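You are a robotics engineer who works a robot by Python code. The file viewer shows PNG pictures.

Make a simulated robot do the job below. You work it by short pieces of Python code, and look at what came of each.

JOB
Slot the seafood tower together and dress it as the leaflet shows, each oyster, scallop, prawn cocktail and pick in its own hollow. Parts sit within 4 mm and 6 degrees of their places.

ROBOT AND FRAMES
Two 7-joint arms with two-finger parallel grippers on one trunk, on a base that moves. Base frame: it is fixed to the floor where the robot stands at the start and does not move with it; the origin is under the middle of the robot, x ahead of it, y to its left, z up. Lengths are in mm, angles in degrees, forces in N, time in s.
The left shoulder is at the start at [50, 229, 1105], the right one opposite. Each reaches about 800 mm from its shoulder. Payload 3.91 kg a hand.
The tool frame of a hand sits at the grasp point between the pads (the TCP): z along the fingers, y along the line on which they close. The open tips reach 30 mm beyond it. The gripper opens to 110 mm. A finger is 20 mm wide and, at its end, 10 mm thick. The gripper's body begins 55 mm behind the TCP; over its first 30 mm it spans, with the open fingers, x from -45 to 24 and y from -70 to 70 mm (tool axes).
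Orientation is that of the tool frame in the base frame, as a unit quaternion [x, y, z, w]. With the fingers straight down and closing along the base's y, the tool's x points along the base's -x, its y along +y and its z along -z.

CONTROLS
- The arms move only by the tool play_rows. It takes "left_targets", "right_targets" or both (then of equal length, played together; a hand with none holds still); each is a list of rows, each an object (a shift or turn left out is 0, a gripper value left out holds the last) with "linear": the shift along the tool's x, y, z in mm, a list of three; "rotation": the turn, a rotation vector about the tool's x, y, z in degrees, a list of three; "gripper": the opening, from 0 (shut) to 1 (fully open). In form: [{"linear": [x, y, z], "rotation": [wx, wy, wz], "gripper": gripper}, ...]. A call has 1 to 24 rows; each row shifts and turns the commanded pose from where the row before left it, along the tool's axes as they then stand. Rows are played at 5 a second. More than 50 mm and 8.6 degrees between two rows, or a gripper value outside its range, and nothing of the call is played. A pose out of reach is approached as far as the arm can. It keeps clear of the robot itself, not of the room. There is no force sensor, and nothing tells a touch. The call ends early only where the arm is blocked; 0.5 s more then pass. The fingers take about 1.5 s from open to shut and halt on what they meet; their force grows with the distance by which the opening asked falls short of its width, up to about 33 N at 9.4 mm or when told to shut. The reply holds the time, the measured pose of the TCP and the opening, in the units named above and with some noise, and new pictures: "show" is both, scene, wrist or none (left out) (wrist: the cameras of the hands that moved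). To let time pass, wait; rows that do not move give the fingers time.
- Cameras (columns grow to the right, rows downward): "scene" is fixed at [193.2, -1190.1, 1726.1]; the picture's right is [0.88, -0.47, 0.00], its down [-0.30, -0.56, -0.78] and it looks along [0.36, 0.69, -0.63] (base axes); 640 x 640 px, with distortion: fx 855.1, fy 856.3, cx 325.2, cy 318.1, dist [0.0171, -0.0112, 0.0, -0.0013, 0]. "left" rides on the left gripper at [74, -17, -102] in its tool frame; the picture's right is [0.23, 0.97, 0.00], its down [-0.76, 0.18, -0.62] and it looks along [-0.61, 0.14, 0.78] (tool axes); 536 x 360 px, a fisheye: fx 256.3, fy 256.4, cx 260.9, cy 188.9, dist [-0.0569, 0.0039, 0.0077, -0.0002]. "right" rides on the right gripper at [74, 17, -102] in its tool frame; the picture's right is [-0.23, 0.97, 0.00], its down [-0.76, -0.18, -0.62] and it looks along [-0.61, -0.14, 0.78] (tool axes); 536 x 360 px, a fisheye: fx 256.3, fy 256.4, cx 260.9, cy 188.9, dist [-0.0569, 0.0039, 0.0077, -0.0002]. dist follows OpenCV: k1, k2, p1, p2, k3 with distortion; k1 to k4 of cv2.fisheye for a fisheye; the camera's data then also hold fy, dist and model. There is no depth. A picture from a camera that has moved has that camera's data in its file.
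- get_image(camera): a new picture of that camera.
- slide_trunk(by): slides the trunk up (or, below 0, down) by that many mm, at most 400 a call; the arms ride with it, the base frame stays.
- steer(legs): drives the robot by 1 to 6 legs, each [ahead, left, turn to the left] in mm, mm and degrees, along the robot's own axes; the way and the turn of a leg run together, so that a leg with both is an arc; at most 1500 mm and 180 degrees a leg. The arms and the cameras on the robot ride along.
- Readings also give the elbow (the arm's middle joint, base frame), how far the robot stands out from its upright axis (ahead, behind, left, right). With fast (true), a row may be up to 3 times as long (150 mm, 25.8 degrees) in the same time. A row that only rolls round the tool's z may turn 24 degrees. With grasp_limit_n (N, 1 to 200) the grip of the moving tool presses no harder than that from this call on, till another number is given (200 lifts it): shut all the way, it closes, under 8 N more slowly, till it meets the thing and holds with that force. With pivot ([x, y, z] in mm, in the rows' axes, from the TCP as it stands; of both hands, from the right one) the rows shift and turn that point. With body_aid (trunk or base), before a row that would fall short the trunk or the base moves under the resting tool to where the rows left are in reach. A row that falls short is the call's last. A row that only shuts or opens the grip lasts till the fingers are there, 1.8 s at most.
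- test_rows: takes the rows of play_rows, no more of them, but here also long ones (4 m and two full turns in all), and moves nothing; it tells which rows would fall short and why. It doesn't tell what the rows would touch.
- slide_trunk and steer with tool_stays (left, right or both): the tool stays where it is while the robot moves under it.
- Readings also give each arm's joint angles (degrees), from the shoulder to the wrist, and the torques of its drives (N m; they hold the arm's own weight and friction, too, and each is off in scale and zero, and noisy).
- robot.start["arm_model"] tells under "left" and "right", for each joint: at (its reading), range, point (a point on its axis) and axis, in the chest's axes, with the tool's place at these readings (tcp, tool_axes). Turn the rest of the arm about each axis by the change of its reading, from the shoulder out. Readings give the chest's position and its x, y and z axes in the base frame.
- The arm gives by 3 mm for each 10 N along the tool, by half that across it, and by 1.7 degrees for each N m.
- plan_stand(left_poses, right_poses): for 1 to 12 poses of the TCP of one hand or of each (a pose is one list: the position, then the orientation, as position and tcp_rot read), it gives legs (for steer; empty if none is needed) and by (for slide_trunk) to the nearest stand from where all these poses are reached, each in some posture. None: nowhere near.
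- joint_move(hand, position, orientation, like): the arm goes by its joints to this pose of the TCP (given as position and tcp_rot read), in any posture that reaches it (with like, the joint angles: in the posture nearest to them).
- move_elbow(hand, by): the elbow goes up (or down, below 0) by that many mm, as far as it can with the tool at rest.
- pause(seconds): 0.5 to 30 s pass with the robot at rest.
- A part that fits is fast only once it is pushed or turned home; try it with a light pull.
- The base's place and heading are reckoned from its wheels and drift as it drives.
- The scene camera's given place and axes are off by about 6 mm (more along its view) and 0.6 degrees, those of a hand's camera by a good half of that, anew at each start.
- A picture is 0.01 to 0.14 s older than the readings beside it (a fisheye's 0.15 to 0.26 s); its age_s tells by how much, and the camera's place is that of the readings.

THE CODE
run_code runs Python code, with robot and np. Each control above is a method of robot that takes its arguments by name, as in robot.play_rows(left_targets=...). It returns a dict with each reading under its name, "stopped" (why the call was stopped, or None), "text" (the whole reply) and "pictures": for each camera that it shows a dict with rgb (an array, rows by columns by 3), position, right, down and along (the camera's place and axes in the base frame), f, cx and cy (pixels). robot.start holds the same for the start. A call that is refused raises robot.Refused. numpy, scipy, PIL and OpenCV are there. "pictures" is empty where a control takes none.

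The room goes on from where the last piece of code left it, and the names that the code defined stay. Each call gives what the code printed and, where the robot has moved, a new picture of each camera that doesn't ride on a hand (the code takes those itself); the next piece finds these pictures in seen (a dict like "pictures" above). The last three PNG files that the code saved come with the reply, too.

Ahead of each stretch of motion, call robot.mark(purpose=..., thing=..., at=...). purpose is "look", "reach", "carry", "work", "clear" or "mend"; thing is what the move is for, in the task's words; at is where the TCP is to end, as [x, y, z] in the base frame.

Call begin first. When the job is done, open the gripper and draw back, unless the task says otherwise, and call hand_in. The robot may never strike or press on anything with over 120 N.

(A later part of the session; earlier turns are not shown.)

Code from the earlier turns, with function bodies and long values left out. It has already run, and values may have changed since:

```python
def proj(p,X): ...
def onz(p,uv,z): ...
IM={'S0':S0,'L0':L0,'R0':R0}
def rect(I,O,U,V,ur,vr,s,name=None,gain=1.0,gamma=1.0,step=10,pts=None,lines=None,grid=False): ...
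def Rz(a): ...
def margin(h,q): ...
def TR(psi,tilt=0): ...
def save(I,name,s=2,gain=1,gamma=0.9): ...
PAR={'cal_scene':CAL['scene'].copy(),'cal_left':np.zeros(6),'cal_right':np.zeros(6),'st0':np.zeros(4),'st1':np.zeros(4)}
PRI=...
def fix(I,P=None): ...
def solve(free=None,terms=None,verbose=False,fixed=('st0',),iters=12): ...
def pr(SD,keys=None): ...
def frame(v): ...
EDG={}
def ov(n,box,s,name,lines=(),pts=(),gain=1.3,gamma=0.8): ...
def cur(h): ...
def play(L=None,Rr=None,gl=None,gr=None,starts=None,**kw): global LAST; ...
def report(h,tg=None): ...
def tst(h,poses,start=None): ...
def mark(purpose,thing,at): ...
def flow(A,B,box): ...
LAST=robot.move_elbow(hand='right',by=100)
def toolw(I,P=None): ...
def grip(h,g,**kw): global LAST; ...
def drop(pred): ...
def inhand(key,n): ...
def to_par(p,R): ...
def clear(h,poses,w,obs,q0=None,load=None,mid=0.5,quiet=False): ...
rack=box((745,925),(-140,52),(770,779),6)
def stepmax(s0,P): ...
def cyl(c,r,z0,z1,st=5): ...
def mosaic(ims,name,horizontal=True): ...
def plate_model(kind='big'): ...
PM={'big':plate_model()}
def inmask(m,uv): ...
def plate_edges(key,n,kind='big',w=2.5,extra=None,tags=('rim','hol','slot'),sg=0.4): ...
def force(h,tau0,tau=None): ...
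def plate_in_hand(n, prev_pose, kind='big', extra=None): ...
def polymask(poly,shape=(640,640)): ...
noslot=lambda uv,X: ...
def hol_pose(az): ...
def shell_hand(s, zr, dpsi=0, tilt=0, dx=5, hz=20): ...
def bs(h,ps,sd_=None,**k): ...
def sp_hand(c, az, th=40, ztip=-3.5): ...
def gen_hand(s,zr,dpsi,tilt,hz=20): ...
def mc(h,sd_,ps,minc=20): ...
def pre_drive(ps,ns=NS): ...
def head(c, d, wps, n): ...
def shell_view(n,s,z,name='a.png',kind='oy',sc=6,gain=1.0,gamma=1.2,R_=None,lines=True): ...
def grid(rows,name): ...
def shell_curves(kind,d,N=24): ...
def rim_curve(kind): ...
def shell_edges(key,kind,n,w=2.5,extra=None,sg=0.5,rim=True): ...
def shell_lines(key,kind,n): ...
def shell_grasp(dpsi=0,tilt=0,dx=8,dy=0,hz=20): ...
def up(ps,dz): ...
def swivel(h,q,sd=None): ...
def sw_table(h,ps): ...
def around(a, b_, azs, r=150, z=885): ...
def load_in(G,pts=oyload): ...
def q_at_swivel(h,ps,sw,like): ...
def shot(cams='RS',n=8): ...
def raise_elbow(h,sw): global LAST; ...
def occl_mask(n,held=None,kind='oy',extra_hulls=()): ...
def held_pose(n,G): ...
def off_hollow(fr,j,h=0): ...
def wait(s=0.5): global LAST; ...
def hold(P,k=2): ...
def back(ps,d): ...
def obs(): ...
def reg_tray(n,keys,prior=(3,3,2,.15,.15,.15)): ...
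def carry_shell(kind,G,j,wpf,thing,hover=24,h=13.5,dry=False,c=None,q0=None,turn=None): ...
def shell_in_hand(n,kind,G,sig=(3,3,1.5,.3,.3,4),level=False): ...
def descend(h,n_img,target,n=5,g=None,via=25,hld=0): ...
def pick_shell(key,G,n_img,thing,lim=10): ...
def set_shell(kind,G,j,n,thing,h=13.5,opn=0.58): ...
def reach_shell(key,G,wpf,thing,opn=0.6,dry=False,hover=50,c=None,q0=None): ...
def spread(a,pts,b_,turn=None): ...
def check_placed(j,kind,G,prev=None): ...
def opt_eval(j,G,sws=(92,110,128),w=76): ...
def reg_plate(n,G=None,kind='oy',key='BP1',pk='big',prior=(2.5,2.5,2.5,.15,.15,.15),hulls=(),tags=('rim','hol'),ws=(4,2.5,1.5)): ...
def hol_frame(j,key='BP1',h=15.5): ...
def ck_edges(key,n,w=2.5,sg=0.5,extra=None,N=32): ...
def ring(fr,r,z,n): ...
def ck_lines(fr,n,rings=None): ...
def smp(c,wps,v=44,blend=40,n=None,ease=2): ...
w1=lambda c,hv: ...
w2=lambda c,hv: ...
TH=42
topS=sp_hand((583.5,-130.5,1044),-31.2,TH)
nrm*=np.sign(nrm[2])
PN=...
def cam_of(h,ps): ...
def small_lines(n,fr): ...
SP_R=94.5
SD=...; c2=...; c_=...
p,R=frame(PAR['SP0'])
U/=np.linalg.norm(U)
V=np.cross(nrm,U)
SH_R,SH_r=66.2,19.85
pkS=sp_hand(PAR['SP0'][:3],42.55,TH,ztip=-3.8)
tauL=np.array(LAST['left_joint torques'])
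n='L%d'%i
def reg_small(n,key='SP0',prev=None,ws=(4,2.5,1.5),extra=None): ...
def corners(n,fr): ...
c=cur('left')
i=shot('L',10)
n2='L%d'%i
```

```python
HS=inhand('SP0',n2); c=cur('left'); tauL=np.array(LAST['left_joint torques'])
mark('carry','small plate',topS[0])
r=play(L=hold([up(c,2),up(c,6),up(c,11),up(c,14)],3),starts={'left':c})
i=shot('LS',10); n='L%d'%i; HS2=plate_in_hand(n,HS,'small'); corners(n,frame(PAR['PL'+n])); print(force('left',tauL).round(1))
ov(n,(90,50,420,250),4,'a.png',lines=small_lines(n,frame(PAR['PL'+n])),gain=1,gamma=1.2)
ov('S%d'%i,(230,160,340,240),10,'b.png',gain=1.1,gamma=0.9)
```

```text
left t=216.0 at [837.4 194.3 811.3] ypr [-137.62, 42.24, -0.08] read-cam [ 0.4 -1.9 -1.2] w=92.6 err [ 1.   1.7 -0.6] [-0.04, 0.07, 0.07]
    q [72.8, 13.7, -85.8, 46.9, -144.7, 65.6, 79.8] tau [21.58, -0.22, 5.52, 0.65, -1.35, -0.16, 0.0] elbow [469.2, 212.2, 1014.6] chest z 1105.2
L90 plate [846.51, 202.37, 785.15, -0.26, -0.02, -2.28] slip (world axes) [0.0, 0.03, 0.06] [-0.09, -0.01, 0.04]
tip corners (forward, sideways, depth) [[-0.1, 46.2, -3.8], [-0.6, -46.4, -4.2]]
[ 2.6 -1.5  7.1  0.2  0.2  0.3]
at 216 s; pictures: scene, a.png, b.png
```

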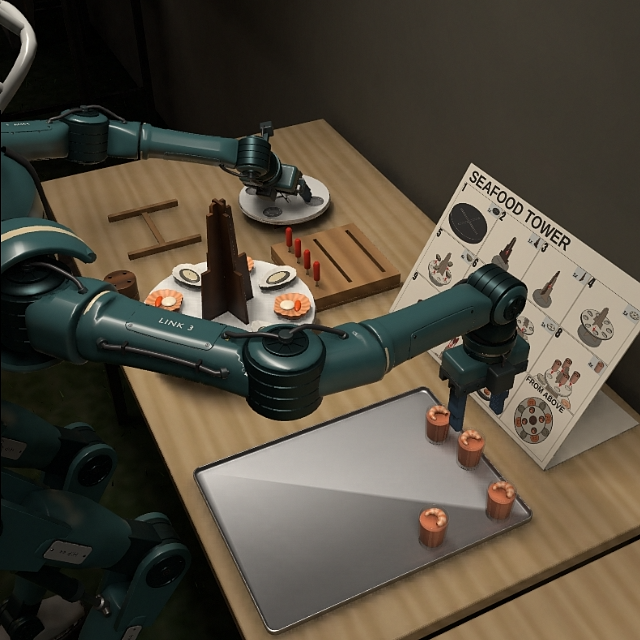

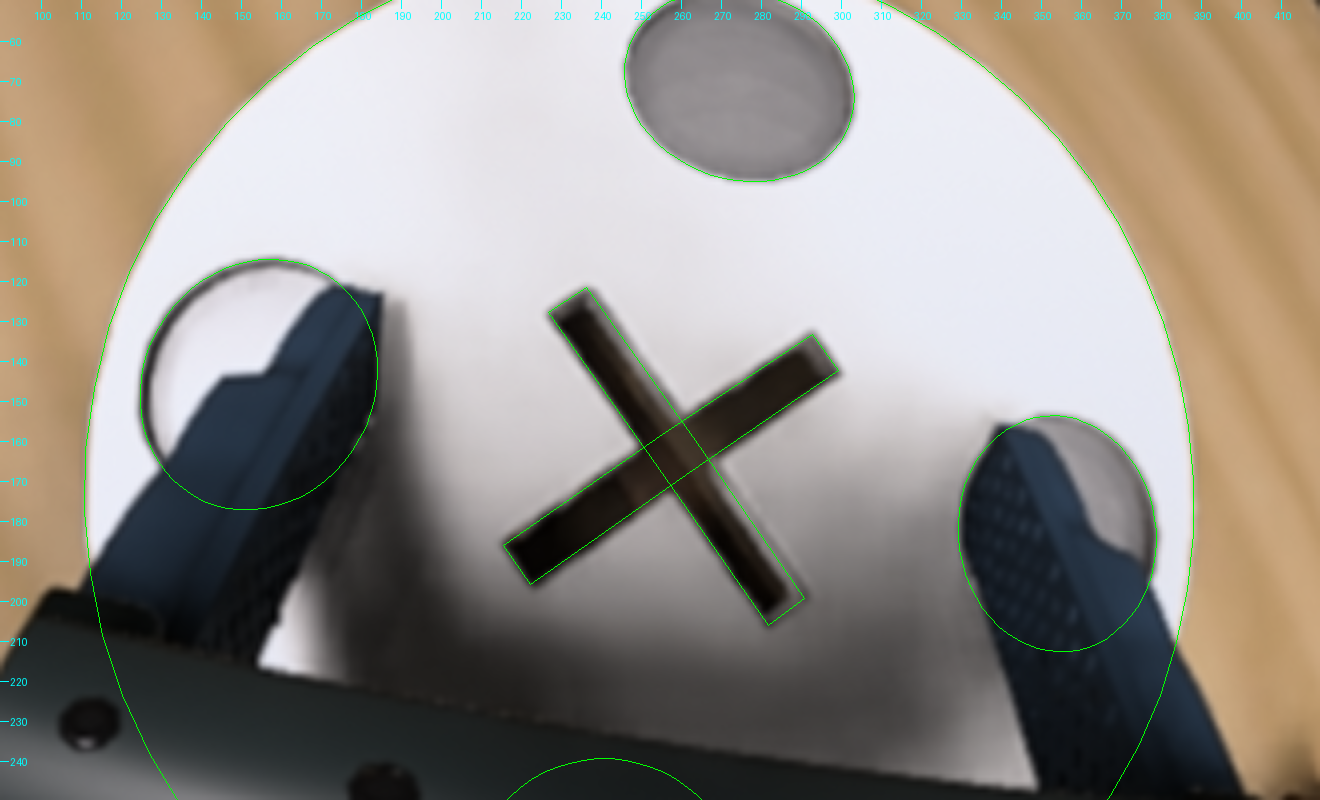

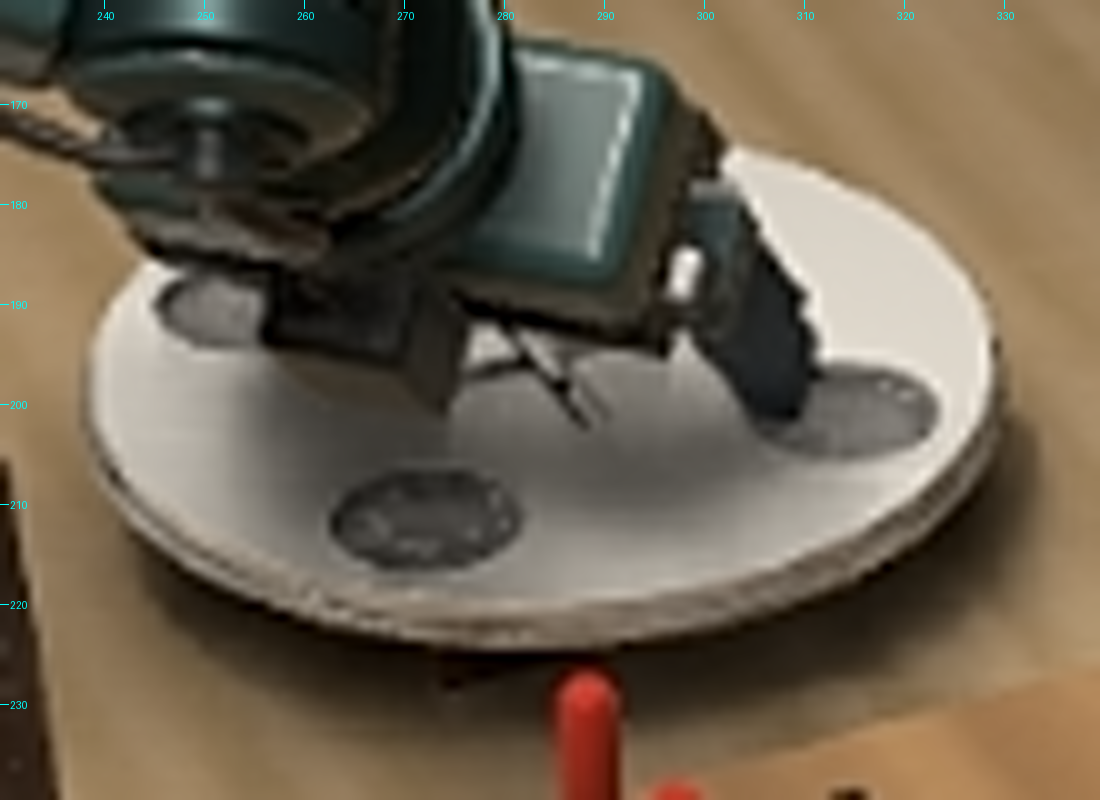

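```python
print('tower top shift px',flow(IM['S26'],IM['S87'],(203,194,236,222)).round(2),'shoulder',flow(IM['S42'],IM['S87'],(196,245,250,285)).round(2))
HS=HS2
def hand_at(fr,H): 
    R=fr[1]@H[1].T; return (fr[0]-R@H[0],R)
def spf(x,y,z,yaw): return (np.array([x,y,z],float),Rz(yaw))
c=cur('left'); ld=HS[0]+cyl((0,0),96,-11,0)@HS[1].T
hv=hand_at(spf(583.7,-130.8,1052,-76.1),HS)
W_=[up(c,50),hand_at(spf(790,130,985,-18),HS),hand_at(spf(700,10,1075,-45),HS),up(hv,22),hv]
P2=smp(c,W_,v=36,blend=45,ease=3); O=obs(); O['rack']=rack
qs,_=clear('left',P2,93,O,mid=0,load=ld); print(len(P2),stepmax(c,P2),[round(margin('left',q)) for q in qs]); t_=tst('left',P2,c); print(t_)
print(tst('left',smp(hv,[up(hv,-131)],n=5)[:0]+P2[::2]+[hv]+smp(hv,[up(hv,-131)],n=5),c))
if t_.startswith('every'):
    r=play(L=hold(P2),starts={'left':c})
    i=shot('LS',12); n='L%d'%i; HS2=plate_in_hand(n,HS,'small'); corners(n,frame(PAR['PL'+n]))
    ov(n,(0,0,536,280),2.5,'a.png',lines=small_lines(n,frame(PAR['PL'+n])),gain=1,gamma=1.1)
    ov('S%d'%i,(135,110,305,260),7,'b.png',gain=1.1,gamma=0.9,lines=small_lines('S%d'%i,frame(PAR['PL'+n])))
```

```text
tower top shift px [-0.5 -0.2] shoulder [ 0.2 -0.3]
left clearances {('load', 'rack'): (56, 0), ('load', 'tower'): (25, 19), ('fing', 'tower'): (43, 16)} lowest z 791 min joint margin 20 end q [  93.   17.  -70.  120. -114.   86.   60.]
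20 (np.float64(35.0), np.float64(6.2)) [20, 20, 21, 23, 24, 26, 29, 28, 26, 25, 24, 24, 23, 24, 25, 25, 26, 25, 24, 24]
every row is in reach
every row is in reach
left t=220.5 at [ 571.9 -124.1 1074.6] ypr [147.92, 42.08, -0.79] read-cam [ 0.2 -2.  -1.5] w=92.6 err [-0.1 -0.1 -2. ] [0.36, -0.04, -0.11]
    q [93.8, 17.2, -70.3, 120.3, -113.5, 85.7, 59.8] tau [14.17, 1.28, 8.61, -1.88, -1.26, -0.49, -0.01] elbow [470.2, 231.9, 1129.3] chest z 1102.2
L91 plate [582.88, -131.62, 1049.17, -0.09, 0.88, -76.08] slip (world axes) [0.14, -0.53, 0.29] [0.48, 0.16, 0.21]
tip corners (forward, sideways, depth) [[-0.3, 46.5, -4.4], [-1.2, -46.1, -4.2]]
at 221 s; pictures: scene, a.png, b.png
```

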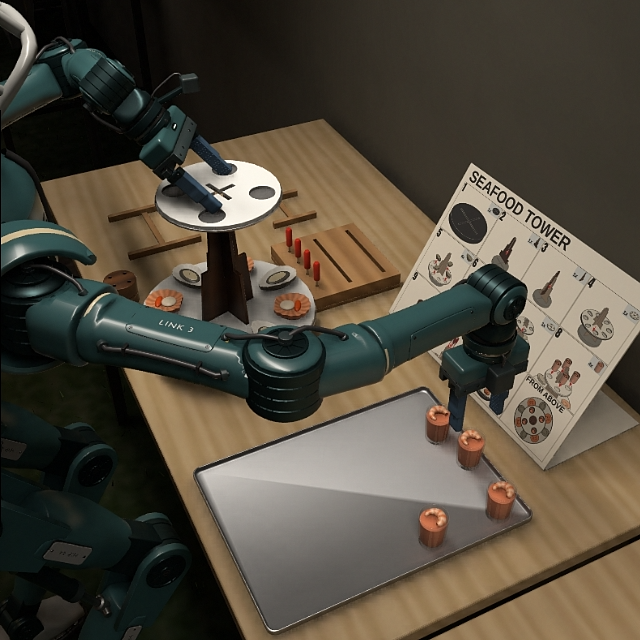

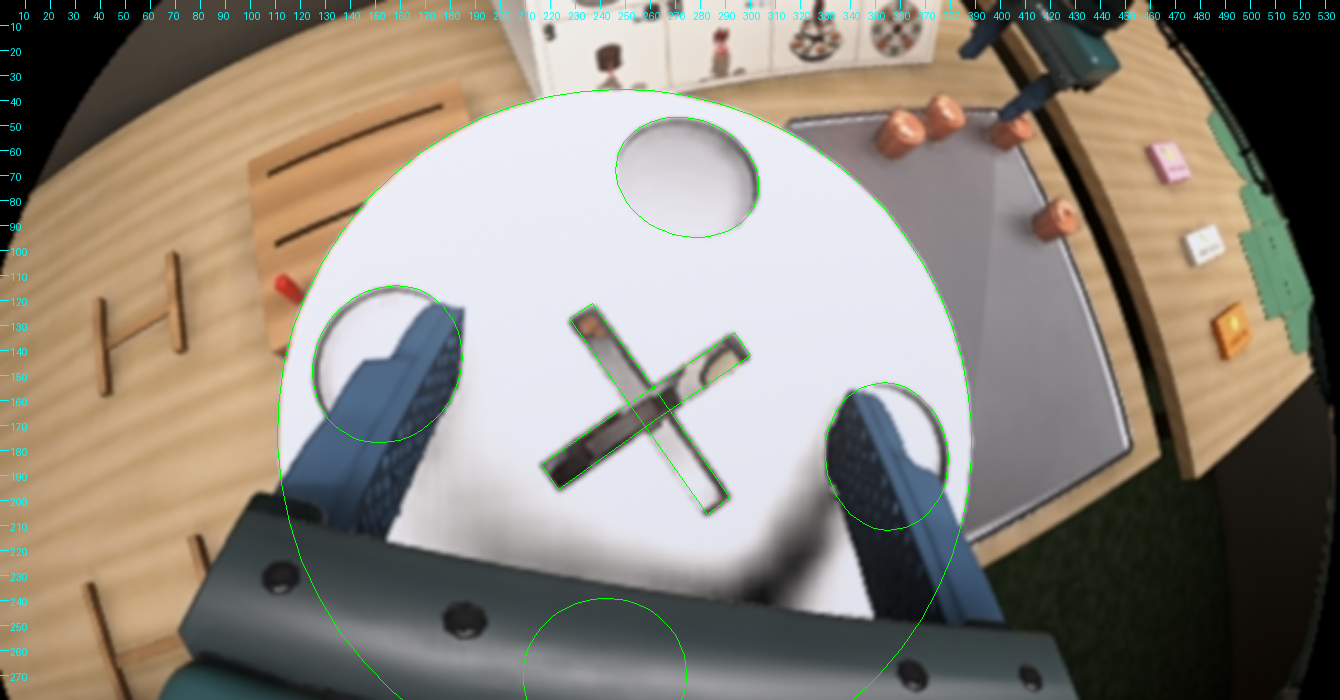

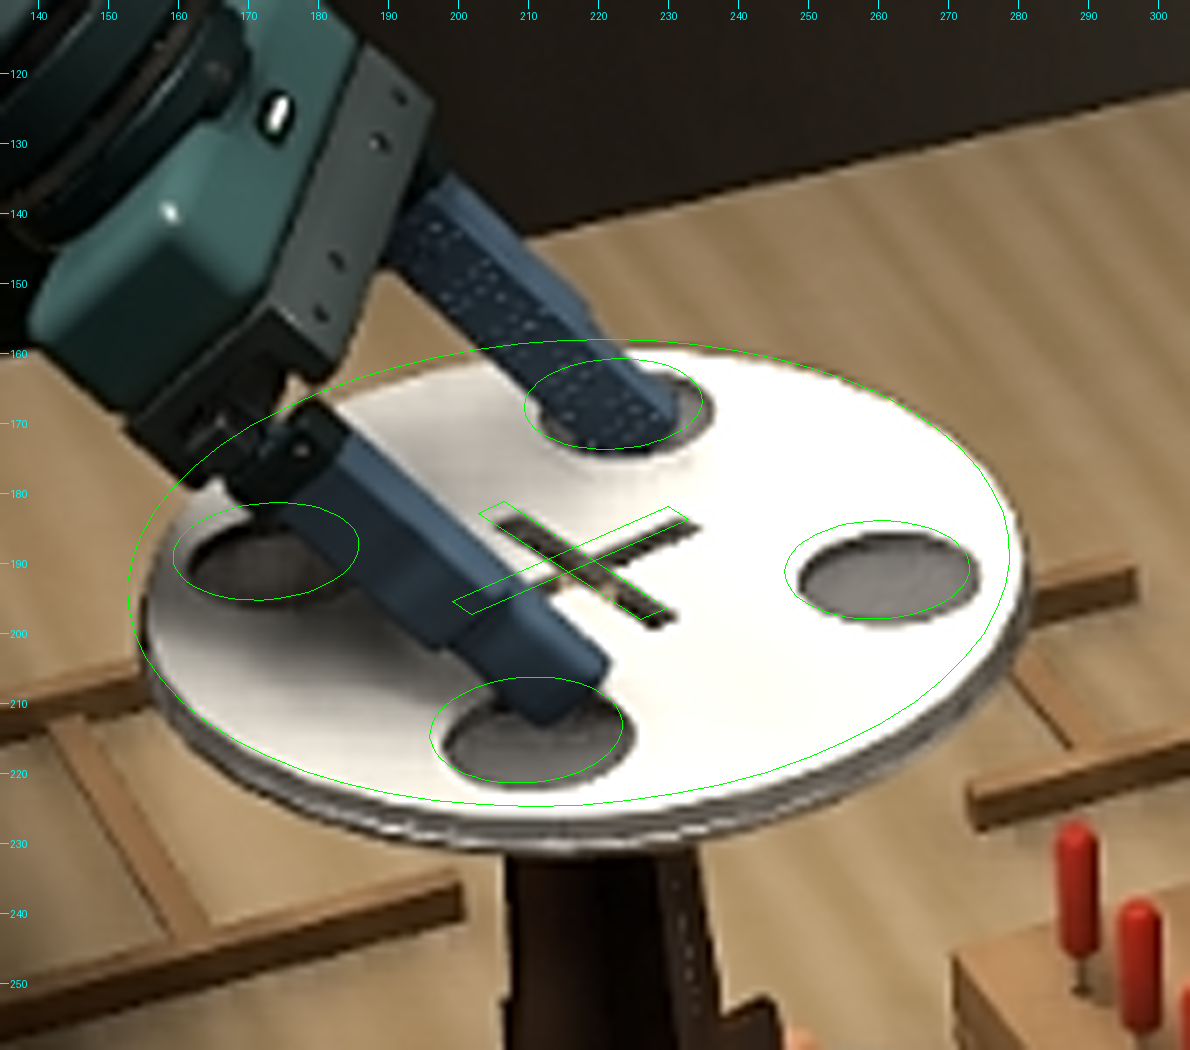

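```python
HS=HS2
def fit_small(i,guess,mS,prev=None,extraL=None):
    k='PS%d'%i; n='L%d'%i; PAR[k]=np.array(guess,float); PRI[k]=(PAR[k].copy(),np.array([8,8,8,2,2,2.]))
    m0=PAR['dp_'+prev].copy() if isinstance(prev,str) else np.array(prev,float); PAR['dp_'+n]=m0.copy(); PRI['dp_'+n]=(m0*np.array([1,1,1,0,0,0]),np.array([1.5,1.5,1.2,.12,.12,.12]))
    for rep in range(4):
        w=(4,3,2,1.5)[rep]
        cnt=[plate_edges(k,n,'small',w=w,sg=0.6,extra=extraL,tags=('rim','hol')),plate_edges(k,'S%d'%i,'small',w=min(w,2.5),extra=lambda uv,X:~inmask(mS,uv),sg=0.5,tags=('rim','hol'))]
        SD=solve(free=[k,'dp_'+n],verbose=rep==3)
    print([[int(x) for x in c] for c in cnt]); pr(SD); drop(lambda l:l[0]=='edge' and l[1].startswith(k)); return k
mS=polymask([(150,150),(200,150),(222,158),(232,166),(230,176),(214,177),(200,164),(186,168),(223,202),(223,213),(208,215),(175,186),(160,182)])
k=fit_small(91,PAR['PLL91']+[2.0,-2.8,-0.5,0,0,0],mS,prev=[2,-2.8,-0.5,0,0,0])
def cross_view(n,k,z,name='a.png',s=11,r=36,gain=1.5,gamma=0.8,lines=True):
    p,R=frame(PAR[k]) if isinstance(k,str) else k; R=R@Rz(90); F=fix(IM[n]); c=R.T@(F['position']-p); O=p+R[:,2]*(z-p[2]); L=[]
    for a in (0,90): L.append((np.array([(-12.5,-3),(12.5,-3),(12.5,3),(-12.5,3),(-12.5,-3)])@Rz(a)[:2,:2].T).tolist())
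    print('camera in tower axes',c.round(1))
    return rect(IM[n],O,R[:,0],R[:,1],(-r,r),(-r,r),s,name,gain=gain,gamma=gamma,step=5,lines=L if lines else None)
mosaic([cross_view('L91',k,1026.3),cross_view('L91',k,1026.3,lines=False)],'a.png')
ov('S91',(145,145,295,250),8,'b.png',gain=1.0,gamma=0.9,lines=small_lines('S91',frame(PAR[k])))
print(Rz(-13.9)@(PAR[k][:3]-[583.2,-130.3,0]))
```

```text
[[33, 19], [47, 41]]
PS91 [584.59, -134.21, 1047.55, 0.04, 0.61, -76.21] +- [0.39, 0.96, 0.63, 0.11, 0.14, 0.14]
dp_L91 [1.62, -2.72, -1.37, -0.0, -0.05, -0.0] +- [0.45, 0.99, 0.66, 0.11, 0.11, 0.11]
camera in tower axes [ -6.2  31.8 150.3]
camera in tower axes [ -6.2  31.8 150.3]
[   0.4   -4.1 1047.6]
at 221 s; pictures: a.png, b.png
```

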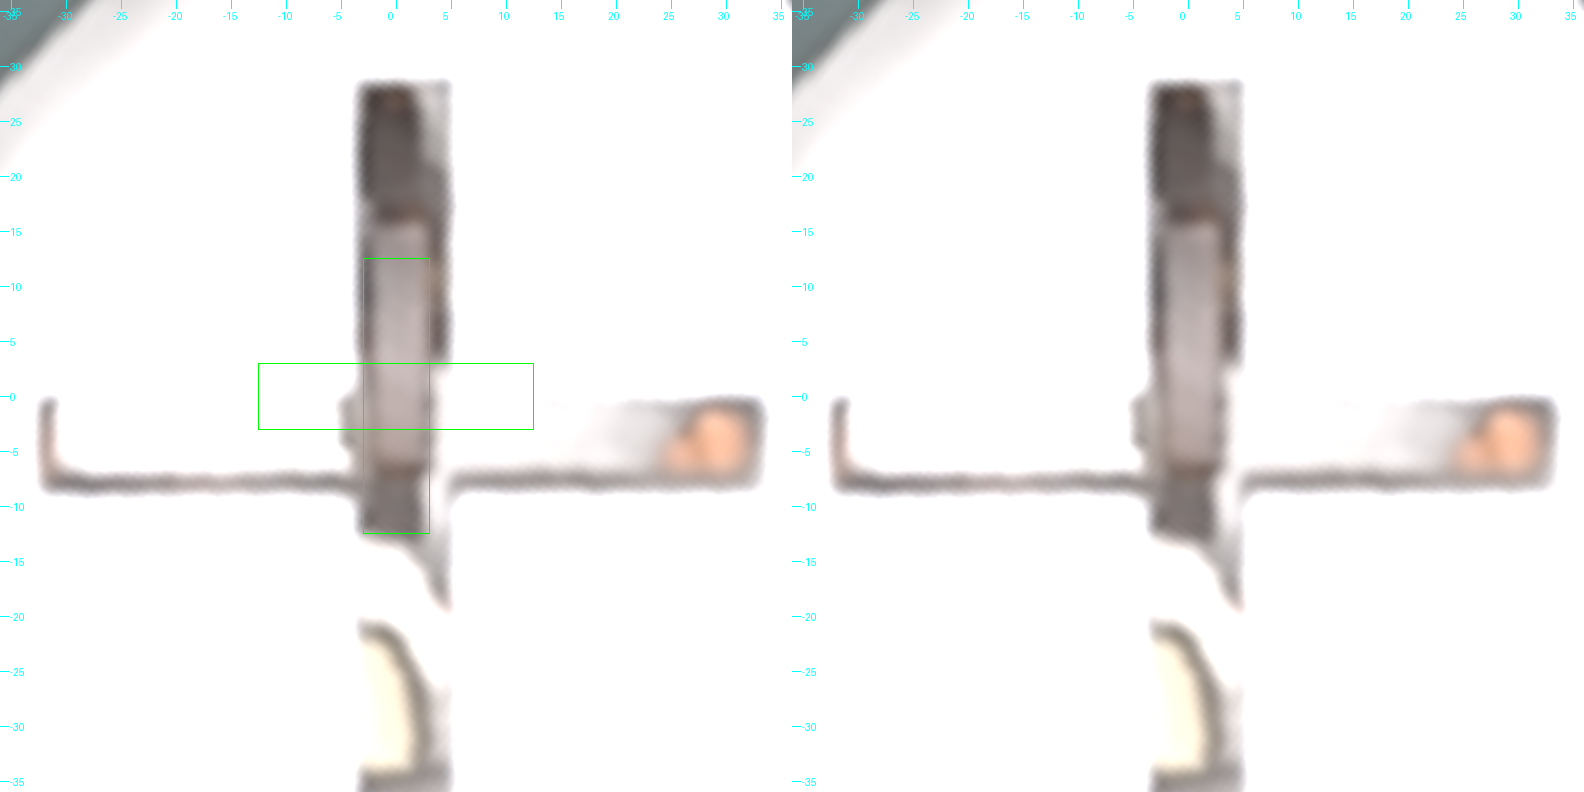

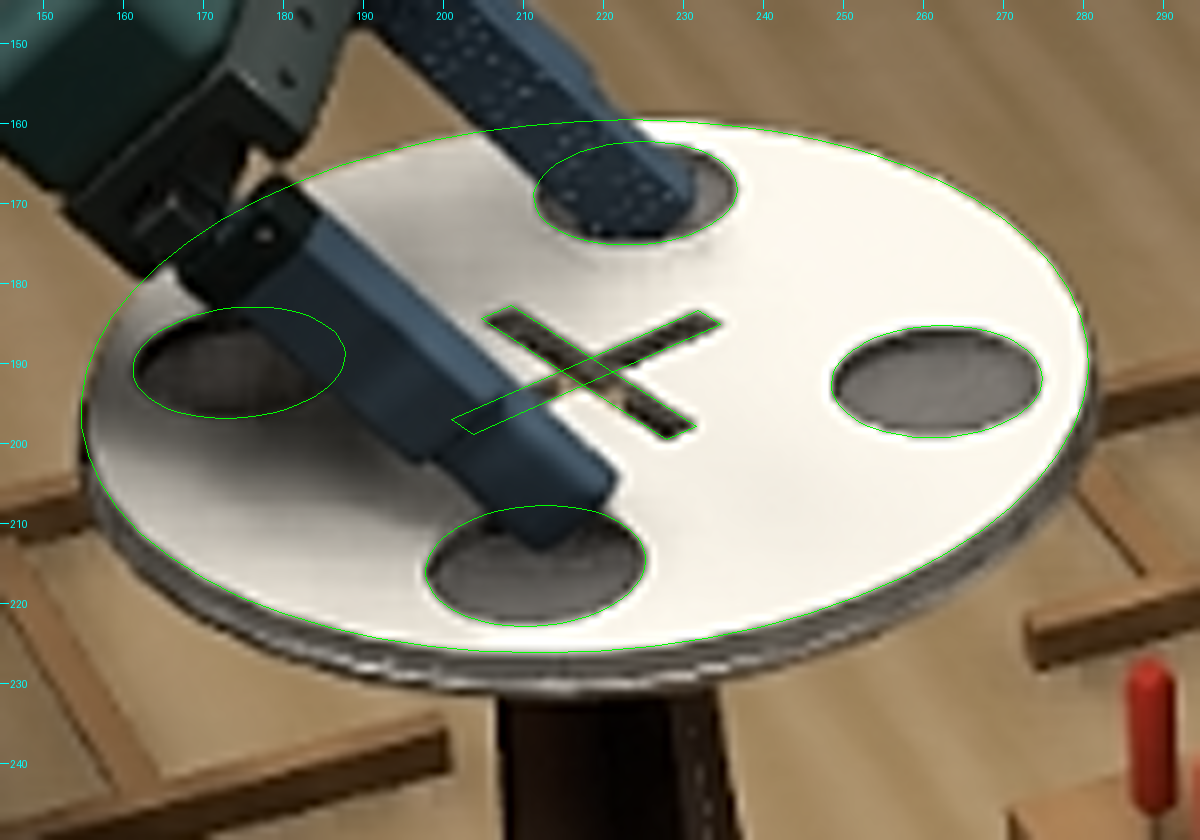

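```python
def move_held(h,k,dxy,dz,tilt=(0,0),yaw=None,n=3,hld=2,low=11,axes=13.9):
    p,R=frame(PAR[k]); c=cur(h); u=p-low*R[:,2]; d=Rz(axes)@np.array([dxy[0],dxy[1],dz])
    Rt=R if tilt is None else frame(np.r_[0,0,0,tilt[0],tilt[1],PAR[k][5] if yaw is None else yaw])[1]; D=Rt@R.T
    pv,Rv=toolw(IM[('L' if h=='left' else 'R')+k[2:]]); t=(c[0]+(u+d+D@(pv-u)-pv),D@c[1])
    r=play(**{('L' if h=='left' else 'Rr'):hold(smp(c,[t],n=n,ease=1 if n>3 else 0),hld)},starts={h:c}); return to_par(u+d+low*Rt[:,2],Rt)
mark('carry','small plate',cur('left')[0]+[0,5,-7])
g=move_held('left','PS91',(0.4,4.6),-7.2,yaw=-76.1,n=3)
i=shot('LS',12); k=fit_small(i,g,np.roll(mS,2,0),prev='L91')
mosaic([cross_view('L%d'%i,k,1026.3,gain=1.2,gamma=1,r=25,s=16),cross_view('L%d'%i,k,1026.3,lines=False,gain=1.2,gamma=1,r=25,s=16)],'a.png')
print(Rz(-13.9)@(PAR[k][:3]-[583.2,-130.3,0]))
```

```text
left t=221.6 at [ 572.3 -121.3 1068.2] ypr [148.99, 42.53, 0.07] read-cam [-1.1 -0.6 -1.2] w=92.6 err [ 1.2 -2.1  0.9] [-0.17, 0.06, 0.39]
    q [92.7, 18.2, -70.8, 121.5, -114.7, 85.2, 60.7] tau [14.07, 0.04, 8.73, -1.72, -1.28, -0.49, -0.03] elbow [468.8, 236.9, 1125.1] chest z 1102.2
[[34, 19], [48, 41]]
PS92 [584.04, -130.86, 1041.19, -0.02, -0.02, -75.65] +- [0.38, 0.96, 0.63, 0.11, 0.14, 0.14]
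dp_L92 [0.71, -1.87, -1.54, 0.01, -0.04, -0.01] +- [0.44, 0.99, 0.65, 0.11, 0.11, 0.11]
camera in tower axes [ -5.9  32.2 150.2]
camera in tower axes [ -5.9  32.2 150.2]
[   0.7   -0.7 1041.2]
at 222 s; pictures: scene, a.png
```

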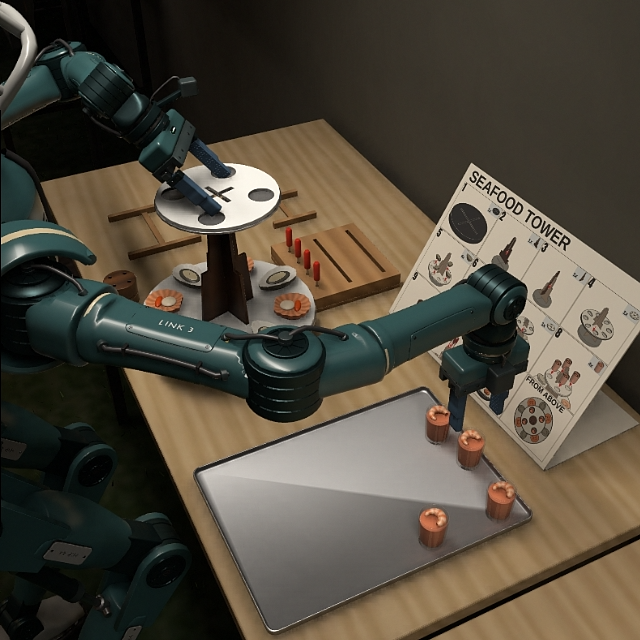

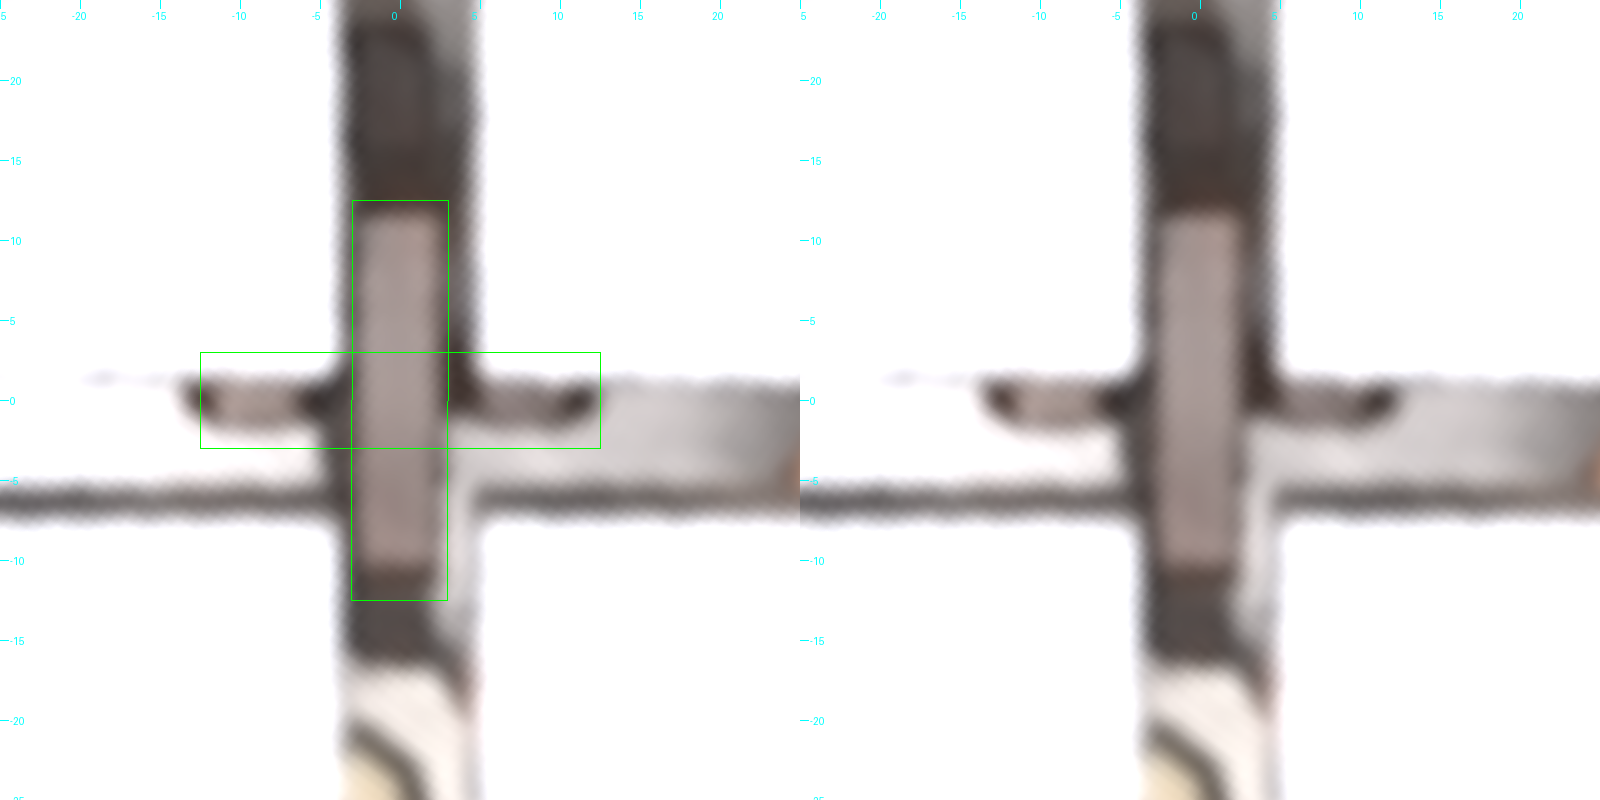

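```python
tauL=np.array(LAST['left_joint torques']); c=cur('left'); d=Rz(13.9)@np.array([0,0.7,0])
mark('carry','small plate',c[0]+[0,0,-120])
r=play(L=hold([(c[0]+d+[0,0,z],c[1]) for z in (-1,-3,-6,-10)]),starts={'left':c})
print(force('left',tauL).round(1))
g=PAR[k]+np.r_[d+[0,0,-10],0,0,0]; pv='L%d'%i
i=shot('LS',12); HS2=plate_in_hand('L%d'%i,HS,'small'); k=fit_small(i,g,np.roll(mS,8,0),prev=pv)
mosaic([cross_view('L%d'%i,k,1026.3,gain=1.2,gamma=1,r=25,s=16),cross_view('L%d'%i,k,1026.3,lines=False,gain=1.2,gamma=1,r=25,s=16)],'a.png')
print(Rz(-13.9)@(PAR[k][:3]-[583.2,-130.3,0]))
```

```text
left t=222.9 at [ 571.8 -121.1 1057.9] ypr [149.03, 42.63, -0.03] read-cam [-1.4 -0.3 -1.2] w=92.6 err [-0.3 -0.5 -0.3] [0.01, -0.12, 0.1]
    q [91.7, 18.4, -71.8, 122.3, -116.2, 84.7, 61.2] tau [13.97, -0.22, 8.66, -1.49, -1.3, -0.55, -0.04] elbow [471.1, 238.2, 1115.1] chest z 1102.2
[-0.5 -0.5 -0.4 -0.  -0.1  0. ]
L93 plate [582.82, -128.68, 1032.62, -0.07, -0.03, -75.53] slip (world axes) [-0.03, 0.1, -0.01] [-0.11, -0.08, -0.05]
[[33, 19], [48, 42]]
PS93 [583.71, -130.29, 1031.0, -0.02, -0.02, -75.62] +- [0.38, 0.96, 0.64, 0.11, 0.14, 0.14]
dp_L93 [0.75, -1.54, -1.46, 0.02, -0.03, -0.03] +- [0.44, 0.99, 0.66, 0.11, 0.11, 0.11]
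camera in tower axes [ -6.3  32.2 150.1]
camera in tower axes [ -6.3  32.2 150.1]
[   0.5   -0.1 1031. ]
at 223 s; pictures: scene, a.png
```

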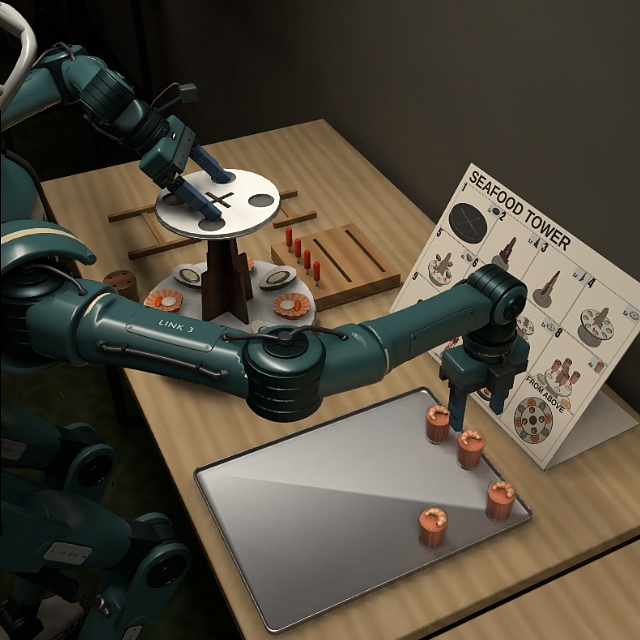

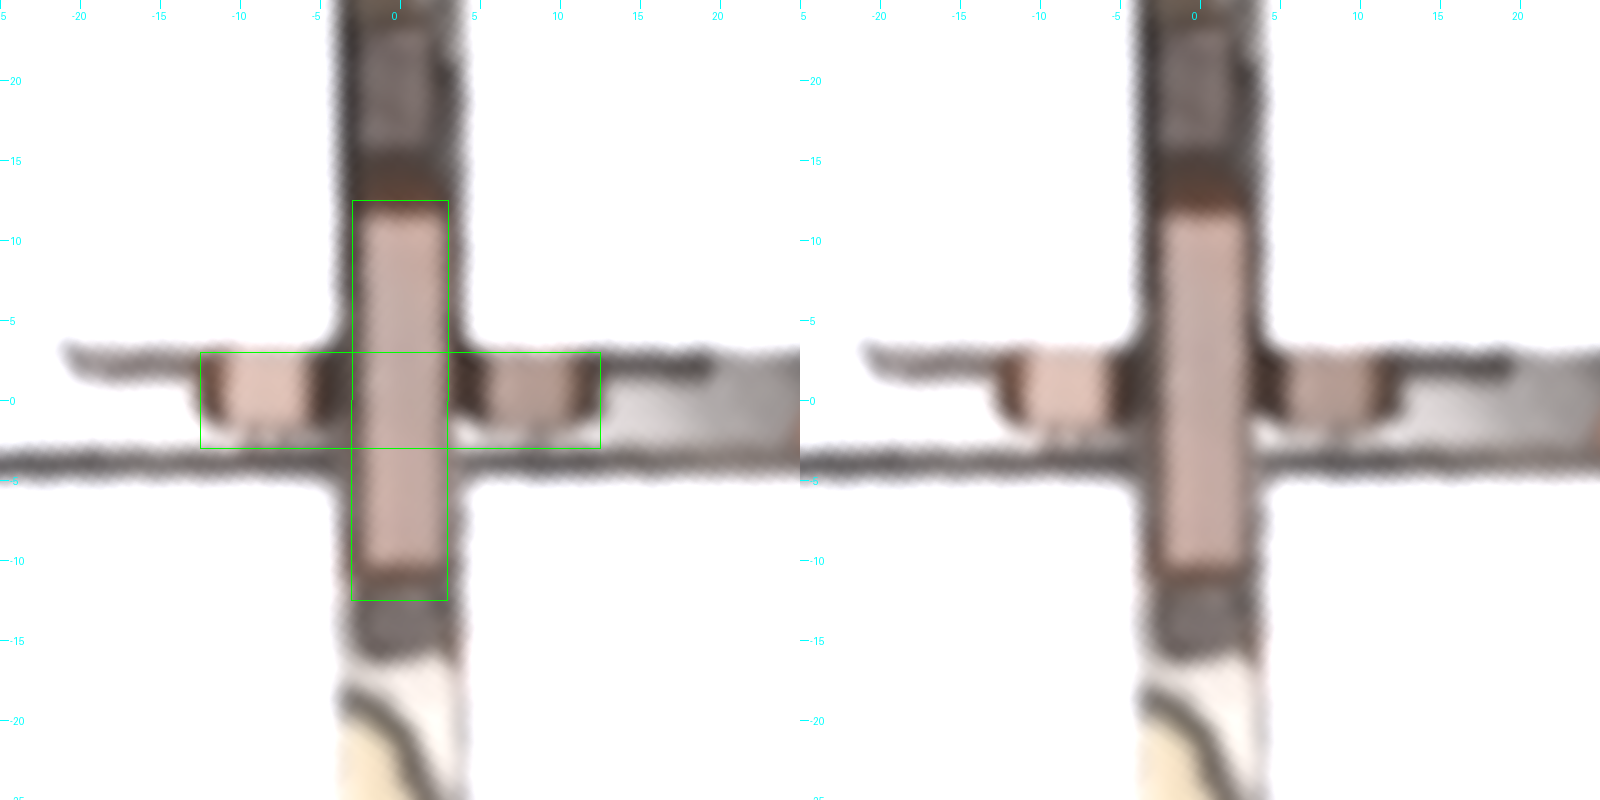

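```python
HS=HS2; c=cur('left'); tauL=np.array(LAST['left_joint torques']); t=(c[0]+[-0.4,0.7,-110.2],Rz(-0.25)@c[1])
P=smp(c,[t],n=11,ease=3); clear('left',P,93,obs(),mid=0)
mark('carry','small plate',t[0])
r=play(L=hold(P),starts={'left':c})
g=np.array([583.2,-129.8,921.5,0,0,-75.9]); pv='L%d'%i
i=shot('LS',12); n='L%d'%i
ov('S%d'%i,(135,160,305,310),7,'b.png',gain=1.0,gamma=0.9,lines=small_lines('S%d'%i,frame(g)))
p,R=toolw(IM[n]); ov(n,(60,0,460,280),3,'a.png',lines=small_lines(n,(p+R@HS[0],R@HS[1])),gain=1,gamma=1.1)
```

```text
left clearances {('fing', 'tower'): (25, 10), ('body', 'tower'): (18, 9), ('cam', 'tower'): (38, 10)} lowest z 919 min joint margin 19 end q [  80.   21.  -84.  125. -134.   77.   64.]
left t=225.6 at [ 571.8 -119.5  948.6] ypr [148.56, 43.08, -0.02] read-cam [-1.7 -2.5 -1.2] w=92.6 err [0.4 0.8 0.9] [-0.24, -0.38, -0.23]
    q [79.1, 21.0, -84.3, 125.7, -135.5, 77.0, 64.1] tau [12.93, -0.53, 6.93, 0.74, -0.59, -0.13, -0.06] elbow [458.9, 248.2, 1050.4] chest z 1105.5
at 226 s; pictures: scene, b.png, a.png
```

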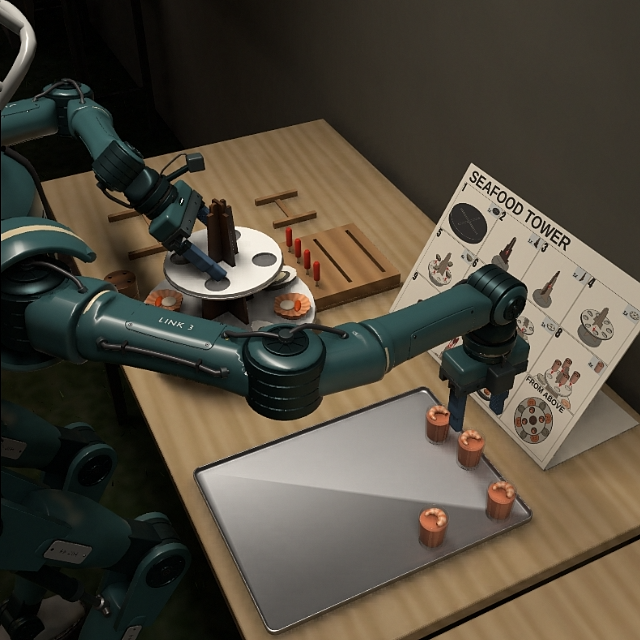

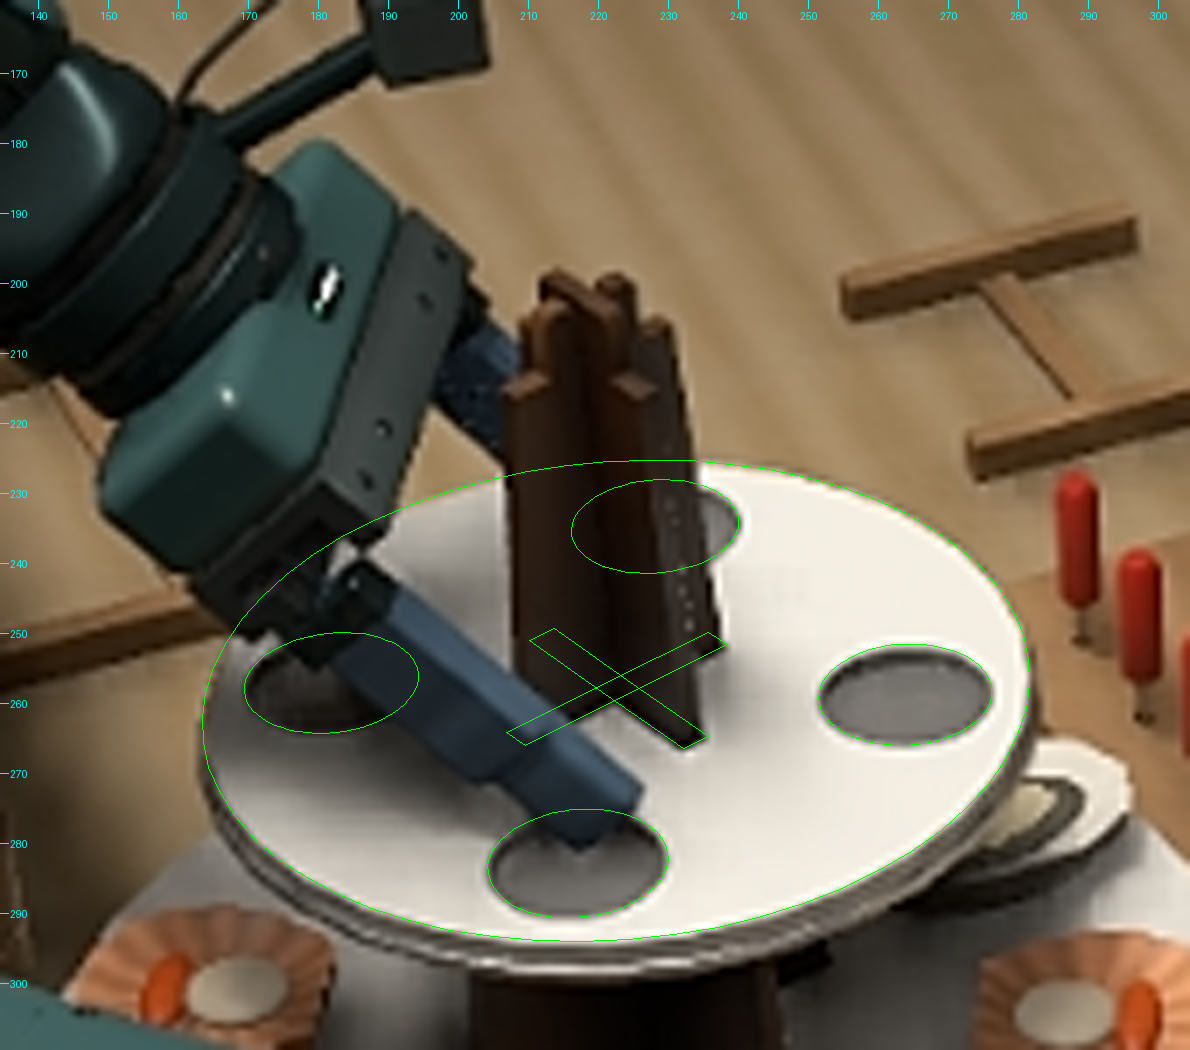

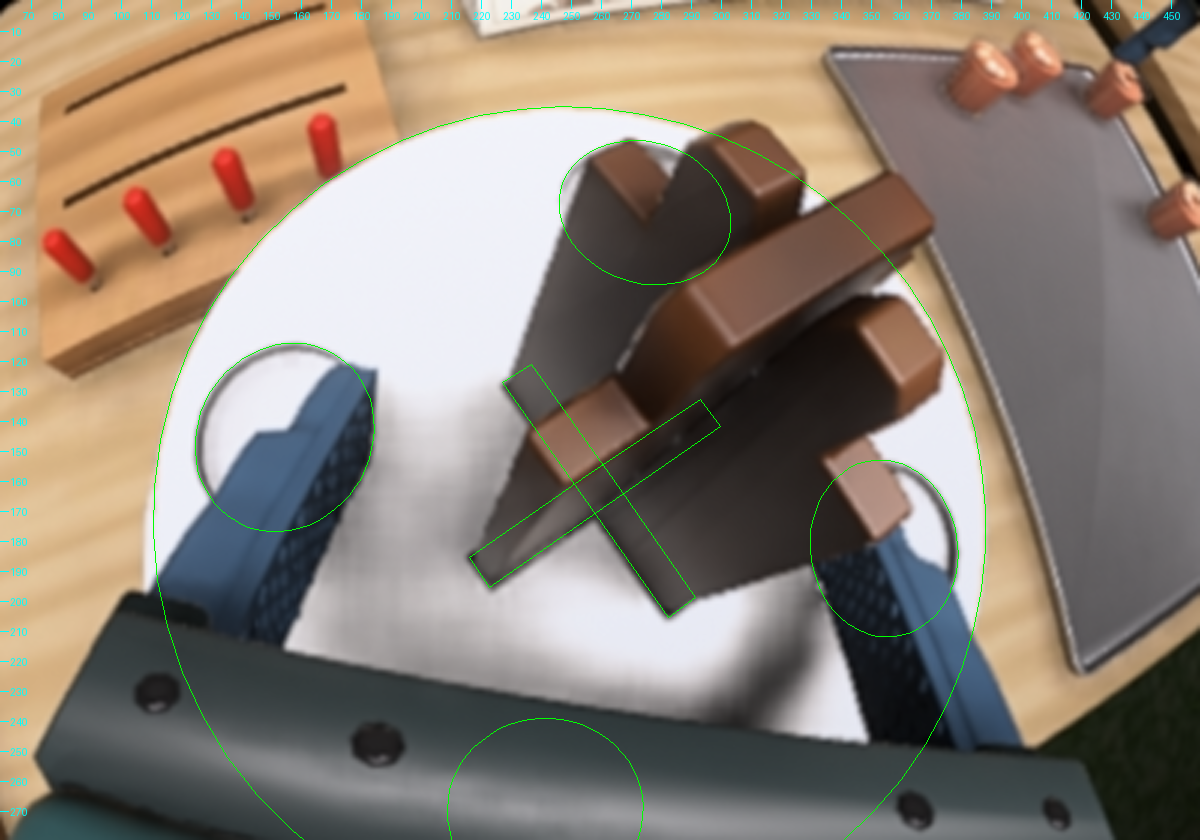

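```python
c=cur('left'); wtL=(np.array([440,215,950.]),TR(133,0))
mark('clear','small plate',wtL[0]); grip('left',0.97)
l=up(c,14); b1_=back(l,95); P=smp(c,[l,b1_,(np.array([455,40,1010.]),TR(142,-18)),wtL],v=40,blend=14)
O=obs(); O['small']=cyl((583.2,-129.8),96,910.5,921.5); qs,_=clear('left',P,107,O,mid=0); print(len(P),[round(margin('left',q)) for q in qs]); t_=tst('left',P,c); print(t_)
if t_.startswith('every'): r=play(L=hold(P),gl=[None]*5+[0.68]*(len(P)-3),starts={'left':c})
i=shot('RS',12); n='R%d'%i; sn='S%d'%i
PAR['SP2']=np.array([583.2,-129.8,921.5,0,0,14.1]); PRI['SP2']=(PAR['SP2'].copy(),np.array([1,1,.6,1,1,1]))
mT=polymask([(204,195),(234,195),(241,255),(237,268),(205,268)])
for rep in range(3): plate_edges('SP2',sn,'small',w=1.5,extra=lambda uv,X:~inmask(mT,uv),tags=('rim','hol')); SD=solve(free=['SP2'])
pr(SD); drop(lambda l:l[0]=='edge' and l[1].startswith('SP2'))
ims=[[rect(IM[n_],(PAR['ck'+k][0],PAR['ck'+k][1],797.5),(1,0,0),(0,1,0),(-26,26),(-26,26),7,'a.png',gain=1.1,step=10) for k,n_ in row] for row in ([('1','S41'),('2','S41'),('3','S41'),('4','S41')],[('1','R55'),('2',n),('3','R55'),('4','R43')])]
grid(ims,'a.png'); save(IM[n],'b.png',s=2.4)
```

```text
left t=226.2 at [ 571.5 -119.5  948.5] ypr [148.52, 43.14, -0.01] read-cam [-1.8 -2.6 -1.1] w=106.7
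    q [79.1, 21.0, -84.4, 125.7, -135.6, 77.0, 64.1] tau [10.82, 0.56, 6.02, 0.26, -0.64, -0.05, -0.01] elbow [459.0, 248.3, 1050.0] chest z 1105.5
left clearances {('fing', 'tower'): (31, 0), ('fing', 'small'): (11, 0), ('body', 'tower'): (21, 0), ('body', 'small'): (48, 0), ('cam', 'tower'): (51, 0)} lowest z 920 min joint margin 2 end q [ 78.  78. -69. 133. -86.  98.  -2.]
13 [18, 15, 9, 6, 4, 3, 2, 3, 4, 5, 8, 10, 11]
every row is in reach
left t=229.3 at [437.5 215.  948.3] ypr [132.98, -0.31, 0.13] read-cam [-1.   0.2 -0.3] w=74.9 err [-2.5 -0.  -1.7] [0.14, 0.3, -0.02]
    q [78.6, 78.0, -69.7, 133.7, -85.2, 98.5, -1.5] tau [7.71, 1.65, 5.87, -0.58, -0.23, 0.16, 0.01] elbow [218.0, 416.6, 1096.5] chest z 1103.1
SP2 [583.07, -130.25, 920.89, 0.01, 0.1, 13.94] +- [0.23, 0.57, 0.43, 0.1, 0.11, 0.17]
at 229 s; pictures: scene, a.png, b.png
```

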